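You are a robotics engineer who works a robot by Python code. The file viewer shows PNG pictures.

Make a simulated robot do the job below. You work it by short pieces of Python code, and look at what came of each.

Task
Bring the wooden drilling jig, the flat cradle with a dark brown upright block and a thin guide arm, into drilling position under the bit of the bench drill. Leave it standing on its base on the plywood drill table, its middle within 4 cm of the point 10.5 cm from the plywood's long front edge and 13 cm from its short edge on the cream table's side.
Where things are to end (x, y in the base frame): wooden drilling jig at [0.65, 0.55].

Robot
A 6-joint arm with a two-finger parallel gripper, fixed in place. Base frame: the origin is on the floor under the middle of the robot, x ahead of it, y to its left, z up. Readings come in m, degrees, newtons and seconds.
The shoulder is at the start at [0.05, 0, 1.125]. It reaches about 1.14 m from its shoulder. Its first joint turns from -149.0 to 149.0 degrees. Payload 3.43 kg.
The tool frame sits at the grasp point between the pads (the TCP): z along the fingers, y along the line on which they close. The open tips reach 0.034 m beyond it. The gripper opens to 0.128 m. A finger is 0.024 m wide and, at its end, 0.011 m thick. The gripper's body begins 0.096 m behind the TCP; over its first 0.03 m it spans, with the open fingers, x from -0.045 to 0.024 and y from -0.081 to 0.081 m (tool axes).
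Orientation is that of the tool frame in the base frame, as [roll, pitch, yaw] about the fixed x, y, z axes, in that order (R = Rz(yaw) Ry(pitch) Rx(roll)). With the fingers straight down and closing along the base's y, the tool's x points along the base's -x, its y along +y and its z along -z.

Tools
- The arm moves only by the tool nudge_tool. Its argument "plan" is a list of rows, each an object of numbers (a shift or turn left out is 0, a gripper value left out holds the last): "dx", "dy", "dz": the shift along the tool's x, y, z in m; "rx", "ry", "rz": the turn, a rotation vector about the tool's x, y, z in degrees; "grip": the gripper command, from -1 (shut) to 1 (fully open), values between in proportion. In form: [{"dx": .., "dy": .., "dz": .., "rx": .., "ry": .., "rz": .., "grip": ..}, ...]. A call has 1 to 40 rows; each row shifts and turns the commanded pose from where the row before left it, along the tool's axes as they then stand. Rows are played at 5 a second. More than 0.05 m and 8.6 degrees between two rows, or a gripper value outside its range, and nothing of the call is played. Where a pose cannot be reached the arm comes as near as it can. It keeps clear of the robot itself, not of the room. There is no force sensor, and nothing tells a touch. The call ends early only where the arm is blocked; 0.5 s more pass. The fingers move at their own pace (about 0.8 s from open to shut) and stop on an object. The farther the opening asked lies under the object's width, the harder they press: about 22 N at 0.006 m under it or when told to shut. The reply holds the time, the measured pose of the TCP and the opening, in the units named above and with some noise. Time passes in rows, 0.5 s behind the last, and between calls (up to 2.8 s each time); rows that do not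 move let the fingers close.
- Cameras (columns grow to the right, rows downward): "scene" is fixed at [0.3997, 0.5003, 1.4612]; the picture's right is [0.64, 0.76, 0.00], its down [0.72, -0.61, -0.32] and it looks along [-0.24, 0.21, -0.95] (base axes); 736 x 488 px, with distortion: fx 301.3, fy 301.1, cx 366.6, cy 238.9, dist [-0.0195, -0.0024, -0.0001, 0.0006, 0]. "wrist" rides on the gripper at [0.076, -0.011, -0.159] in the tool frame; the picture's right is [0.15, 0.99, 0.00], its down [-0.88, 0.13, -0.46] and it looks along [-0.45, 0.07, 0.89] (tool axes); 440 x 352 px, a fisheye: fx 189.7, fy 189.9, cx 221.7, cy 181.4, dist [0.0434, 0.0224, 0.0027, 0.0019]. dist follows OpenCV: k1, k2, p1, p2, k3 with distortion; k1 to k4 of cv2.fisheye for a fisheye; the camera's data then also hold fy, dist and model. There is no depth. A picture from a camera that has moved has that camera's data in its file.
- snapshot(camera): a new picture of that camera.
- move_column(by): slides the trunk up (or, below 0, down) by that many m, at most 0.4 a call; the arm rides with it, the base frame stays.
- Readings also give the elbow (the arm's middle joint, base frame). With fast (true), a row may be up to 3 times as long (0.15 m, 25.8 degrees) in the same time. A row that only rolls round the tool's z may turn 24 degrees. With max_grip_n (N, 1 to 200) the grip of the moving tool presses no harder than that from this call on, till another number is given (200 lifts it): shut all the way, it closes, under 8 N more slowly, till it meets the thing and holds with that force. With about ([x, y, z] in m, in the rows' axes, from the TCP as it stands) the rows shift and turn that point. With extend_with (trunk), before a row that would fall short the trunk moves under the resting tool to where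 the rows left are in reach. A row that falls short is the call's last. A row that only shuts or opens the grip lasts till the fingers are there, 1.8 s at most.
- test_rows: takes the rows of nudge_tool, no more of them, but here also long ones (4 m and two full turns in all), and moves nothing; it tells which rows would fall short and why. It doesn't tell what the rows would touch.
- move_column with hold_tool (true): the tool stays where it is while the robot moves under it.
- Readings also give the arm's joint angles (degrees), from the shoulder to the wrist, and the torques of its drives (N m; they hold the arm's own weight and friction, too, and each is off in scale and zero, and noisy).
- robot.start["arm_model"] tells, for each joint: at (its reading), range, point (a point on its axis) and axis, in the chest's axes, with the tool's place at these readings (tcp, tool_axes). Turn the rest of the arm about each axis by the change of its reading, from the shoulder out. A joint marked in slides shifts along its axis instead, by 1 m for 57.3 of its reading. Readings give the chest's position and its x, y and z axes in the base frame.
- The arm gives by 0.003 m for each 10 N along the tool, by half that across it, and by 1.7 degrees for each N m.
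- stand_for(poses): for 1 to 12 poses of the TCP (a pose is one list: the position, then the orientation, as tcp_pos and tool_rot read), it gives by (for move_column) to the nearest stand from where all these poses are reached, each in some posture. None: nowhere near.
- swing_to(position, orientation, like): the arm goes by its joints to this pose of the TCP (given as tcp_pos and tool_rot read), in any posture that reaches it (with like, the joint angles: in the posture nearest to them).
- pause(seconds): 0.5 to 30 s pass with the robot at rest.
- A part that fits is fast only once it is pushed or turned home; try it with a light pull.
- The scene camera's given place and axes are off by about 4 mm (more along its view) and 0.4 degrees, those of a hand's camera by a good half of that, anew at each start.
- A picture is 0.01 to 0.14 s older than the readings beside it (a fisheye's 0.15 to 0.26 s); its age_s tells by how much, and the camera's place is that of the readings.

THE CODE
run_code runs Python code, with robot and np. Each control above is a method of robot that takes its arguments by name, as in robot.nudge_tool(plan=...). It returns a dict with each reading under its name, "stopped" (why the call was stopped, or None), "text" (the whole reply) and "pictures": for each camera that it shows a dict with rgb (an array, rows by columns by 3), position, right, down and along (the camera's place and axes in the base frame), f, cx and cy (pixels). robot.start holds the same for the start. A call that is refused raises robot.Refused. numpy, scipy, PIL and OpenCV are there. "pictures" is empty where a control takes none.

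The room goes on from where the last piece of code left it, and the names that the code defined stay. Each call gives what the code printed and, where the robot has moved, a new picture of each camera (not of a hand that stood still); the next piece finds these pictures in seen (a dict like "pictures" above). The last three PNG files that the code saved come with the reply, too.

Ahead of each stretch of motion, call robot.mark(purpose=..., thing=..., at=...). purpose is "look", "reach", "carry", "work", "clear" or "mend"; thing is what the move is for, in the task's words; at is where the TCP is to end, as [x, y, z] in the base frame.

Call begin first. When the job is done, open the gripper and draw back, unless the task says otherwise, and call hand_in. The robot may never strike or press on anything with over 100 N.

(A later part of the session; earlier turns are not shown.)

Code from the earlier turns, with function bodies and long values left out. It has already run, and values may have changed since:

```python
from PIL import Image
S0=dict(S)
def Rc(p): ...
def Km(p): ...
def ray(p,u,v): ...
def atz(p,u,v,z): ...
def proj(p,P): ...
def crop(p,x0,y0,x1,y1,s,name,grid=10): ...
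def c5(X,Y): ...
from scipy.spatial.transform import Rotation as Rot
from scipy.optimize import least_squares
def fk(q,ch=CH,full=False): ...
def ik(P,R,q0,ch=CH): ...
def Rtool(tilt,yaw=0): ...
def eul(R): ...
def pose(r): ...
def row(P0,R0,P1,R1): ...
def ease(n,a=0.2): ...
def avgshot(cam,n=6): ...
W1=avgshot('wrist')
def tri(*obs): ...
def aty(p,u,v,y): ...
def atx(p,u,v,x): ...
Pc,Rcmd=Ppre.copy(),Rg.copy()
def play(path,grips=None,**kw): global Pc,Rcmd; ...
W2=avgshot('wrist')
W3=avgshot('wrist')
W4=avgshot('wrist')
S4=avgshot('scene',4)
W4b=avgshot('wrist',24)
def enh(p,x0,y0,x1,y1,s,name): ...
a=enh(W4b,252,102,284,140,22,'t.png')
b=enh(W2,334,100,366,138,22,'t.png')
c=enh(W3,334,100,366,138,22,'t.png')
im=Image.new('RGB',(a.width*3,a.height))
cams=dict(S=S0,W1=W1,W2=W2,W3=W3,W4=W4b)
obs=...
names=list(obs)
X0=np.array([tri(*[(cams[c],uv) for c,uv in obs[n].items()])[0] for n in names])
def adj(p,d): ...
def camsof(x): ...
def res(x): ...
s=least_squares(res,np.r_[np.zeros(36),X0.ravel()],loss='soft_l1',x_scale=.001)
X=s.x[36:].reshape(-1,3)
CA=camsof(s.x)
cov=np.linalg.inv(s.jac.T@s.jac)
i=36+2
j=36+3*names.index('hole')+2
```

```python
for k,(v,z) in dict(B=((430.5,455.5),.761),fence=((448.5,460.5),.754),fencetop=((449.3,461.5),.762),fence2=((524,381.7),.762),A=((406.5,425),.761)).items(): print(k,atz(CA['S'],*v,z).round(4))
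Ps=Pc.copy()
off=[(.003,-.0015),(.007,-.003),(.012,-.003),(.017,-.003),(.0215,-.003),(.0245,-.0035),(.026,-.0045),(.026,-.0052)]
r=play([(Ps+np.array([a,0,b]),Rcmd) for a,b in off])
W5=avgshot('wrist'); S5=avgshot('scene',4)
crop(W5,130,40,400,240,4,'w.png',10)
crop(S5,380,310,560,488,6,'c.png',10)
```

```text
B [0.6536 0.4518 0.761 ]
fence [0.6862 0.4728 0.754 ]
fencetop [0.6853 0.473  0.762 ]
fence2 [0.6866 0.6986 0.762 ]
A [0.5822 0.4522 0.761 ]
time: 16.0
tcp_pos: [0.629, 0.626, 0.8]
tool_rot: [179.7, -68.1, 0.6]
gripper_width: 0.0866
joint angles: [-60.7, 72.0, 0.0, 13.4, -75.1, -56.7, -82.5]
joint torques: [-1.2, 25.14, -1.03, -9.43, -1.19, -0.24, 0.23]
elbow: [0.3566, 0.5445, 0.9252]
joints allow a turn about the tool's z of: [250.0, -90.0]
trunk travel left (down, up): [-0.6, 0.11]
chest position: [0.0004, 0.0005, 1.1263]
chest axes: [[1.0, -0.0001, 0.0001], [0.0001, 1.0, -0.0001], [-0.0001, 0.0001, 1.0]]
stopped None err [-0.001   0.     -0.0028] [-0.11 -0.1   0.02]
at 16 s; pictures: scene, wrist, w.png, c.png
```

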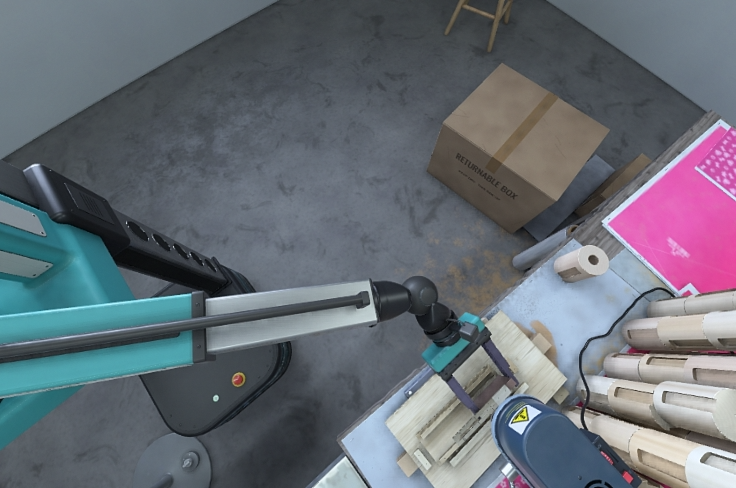

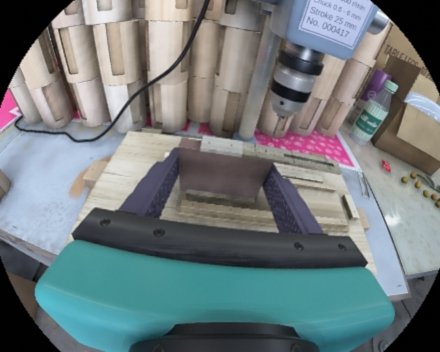

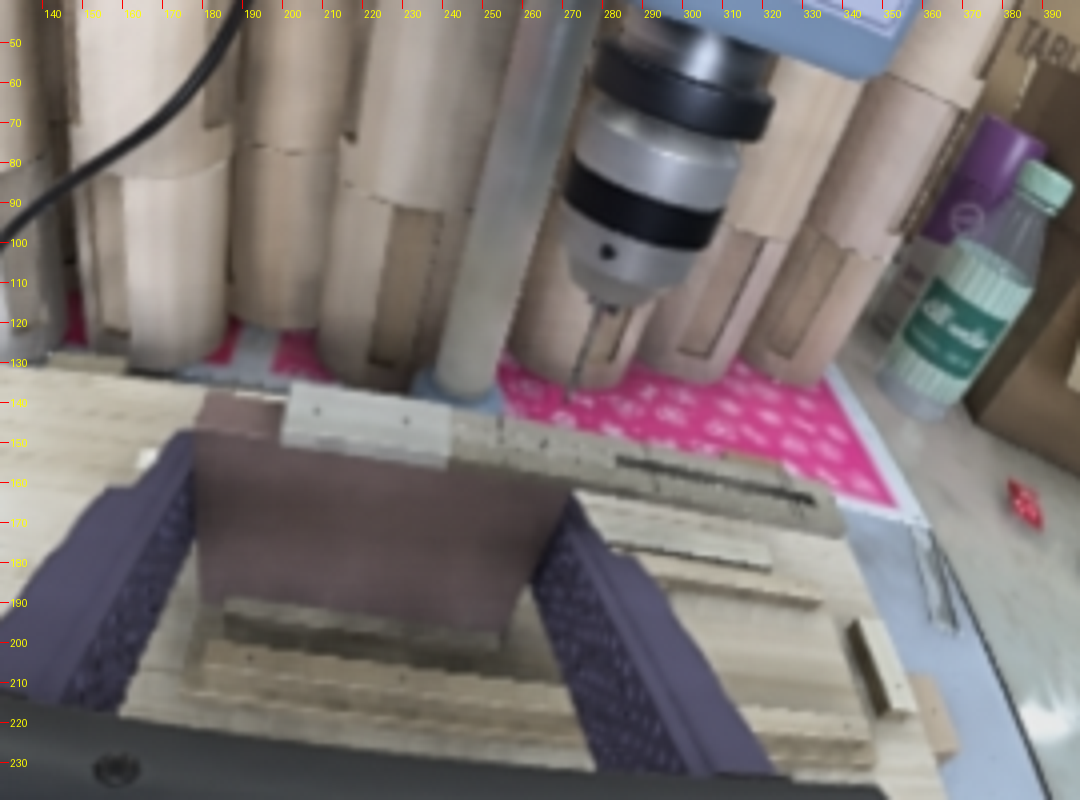

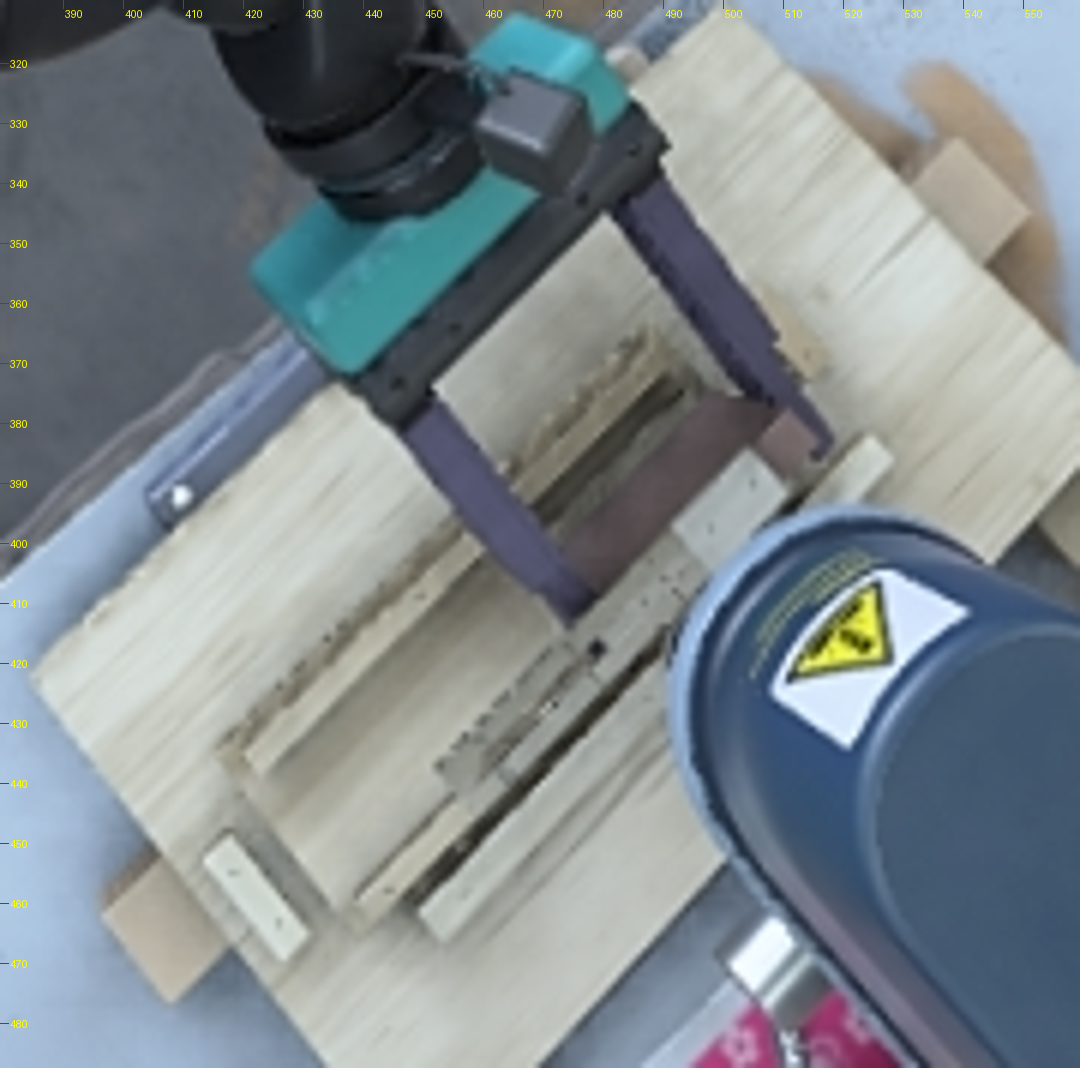

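```python
B_=atz(S5,439,465,.762); C_=atz(S5,486.5,364,.762); FL=atz(S5,384.5,422.3,.759)
mid=(B_+C_)/2; print(mid.round(4),(mid-FL).round(4))
if np.hypot(mid[0]-FL[0]-.105,mid[1]-FL[1]-.13)<.02:
    Ps=Pc.copy(); Pe=Ps-Rcmd[:,2]*.16
    robot.mark(purpose='clear',thing='wooden drilling jig',at=Pe.round(3).tolist())
    r=robot.nudge_tool(plan=[dict(grip=1)]); print(r['gripper_width'])
    if r['gripper_width']>.12:
        r=play([(Ps+(Pe-Ps)*s,Rcmd) for s in ease(10,.35)])
W6=avgshot('wrist'); S6=avgshot('scene',4)
crop(W6,150,40,350,220,6,'w.png',10)
crop(S6,380,310,560,488,6,'c.png',10)
```

```text
[0.6379 0.5622 0.762 ] [0.0918 0.1373 0.003 ]
0.1273
time: 19.4
tcp_pos: [0.4811, 0.6261, 0.8611]
tool_rot: [179.7, -67.7, 0.6]
gripper_width: 0.1273
joint angles: [-71.9, 75.4, 0.0, 9.1, -71.6, -67.8, -82.8]
joint torques: [-1.49, 22.26, -1.01, -7.09, -1.08, -0.29, 0.22]
elbow: [0.2243, 0.5333, 0.978]
joints allow a turn about the tool's z of: [250.0, -90.0]
trunk travel left (down, up): [-0.6, 0.11]
chest position: [0.0003, 0.0004, 1.1262]
chest axes: [[1.0, 0.0, 0.0002], [0.0, 1.0, 0.0], [-0.0002, 0.0, 1.0]]
stopped None err [-0.0006  0.0009 -0.0016] [-0.12  0.3   0.02]
at 19 s; pictures: scene, wrist, w.png, c.png
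```

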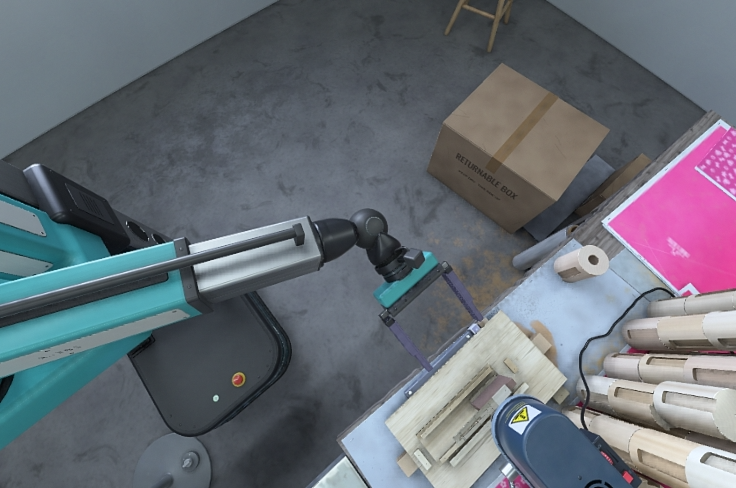

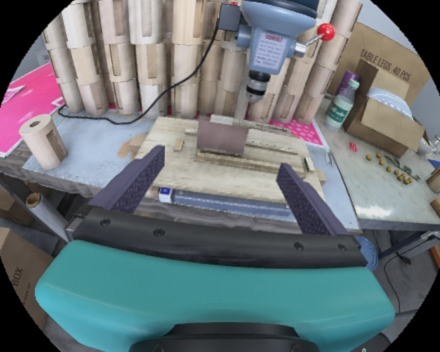

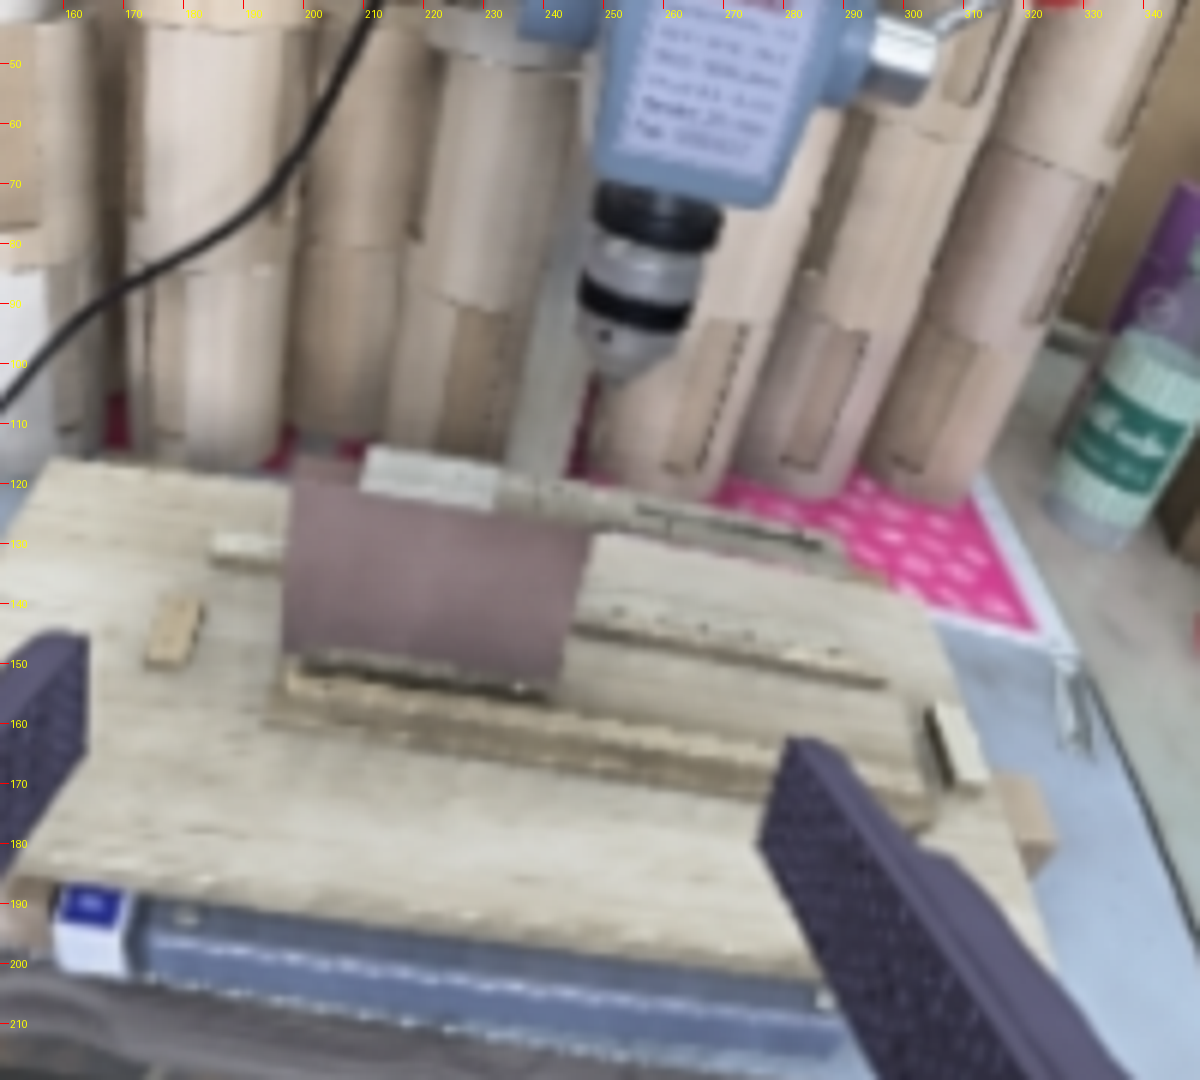

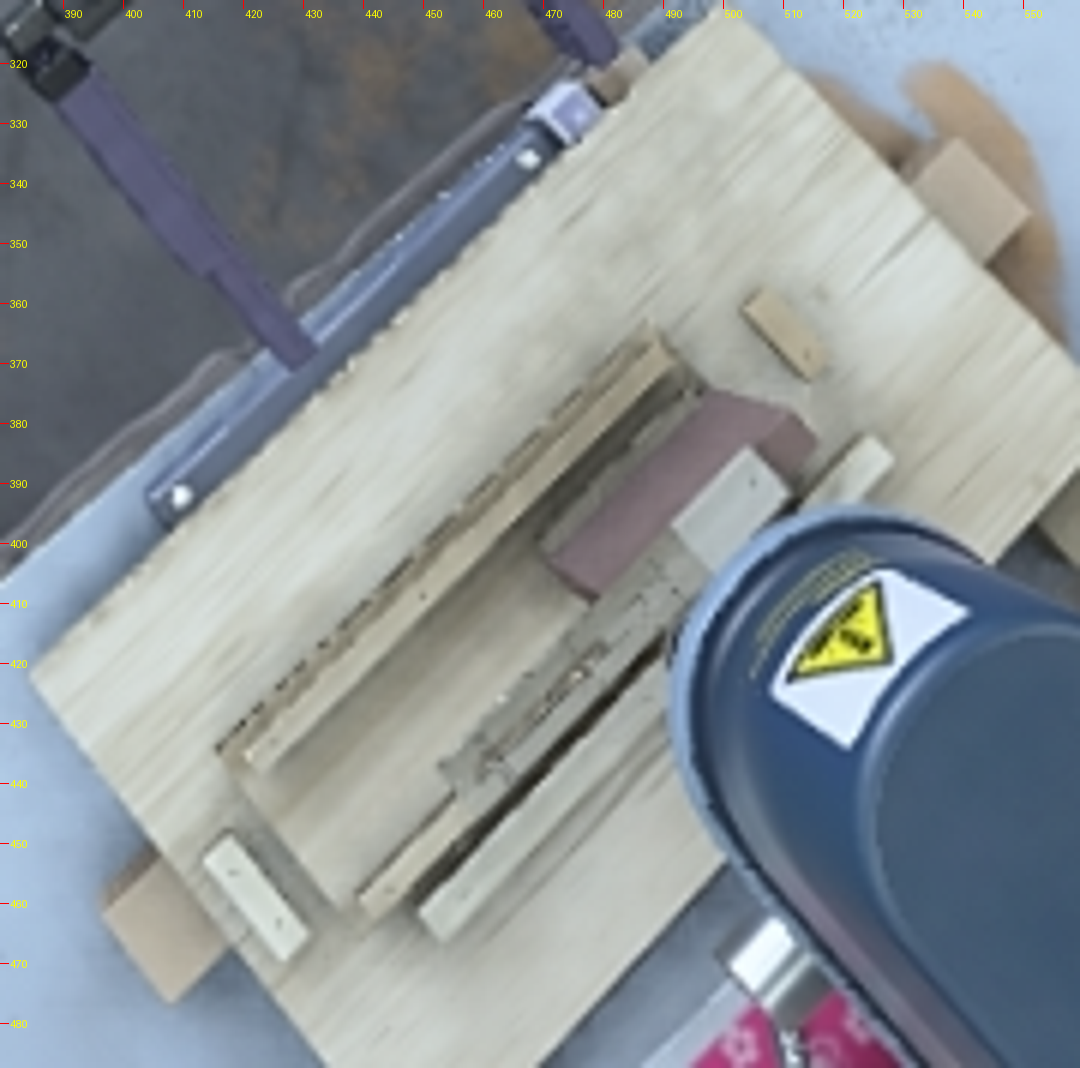

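Request:
hand_in()

```text
Handed in.
```

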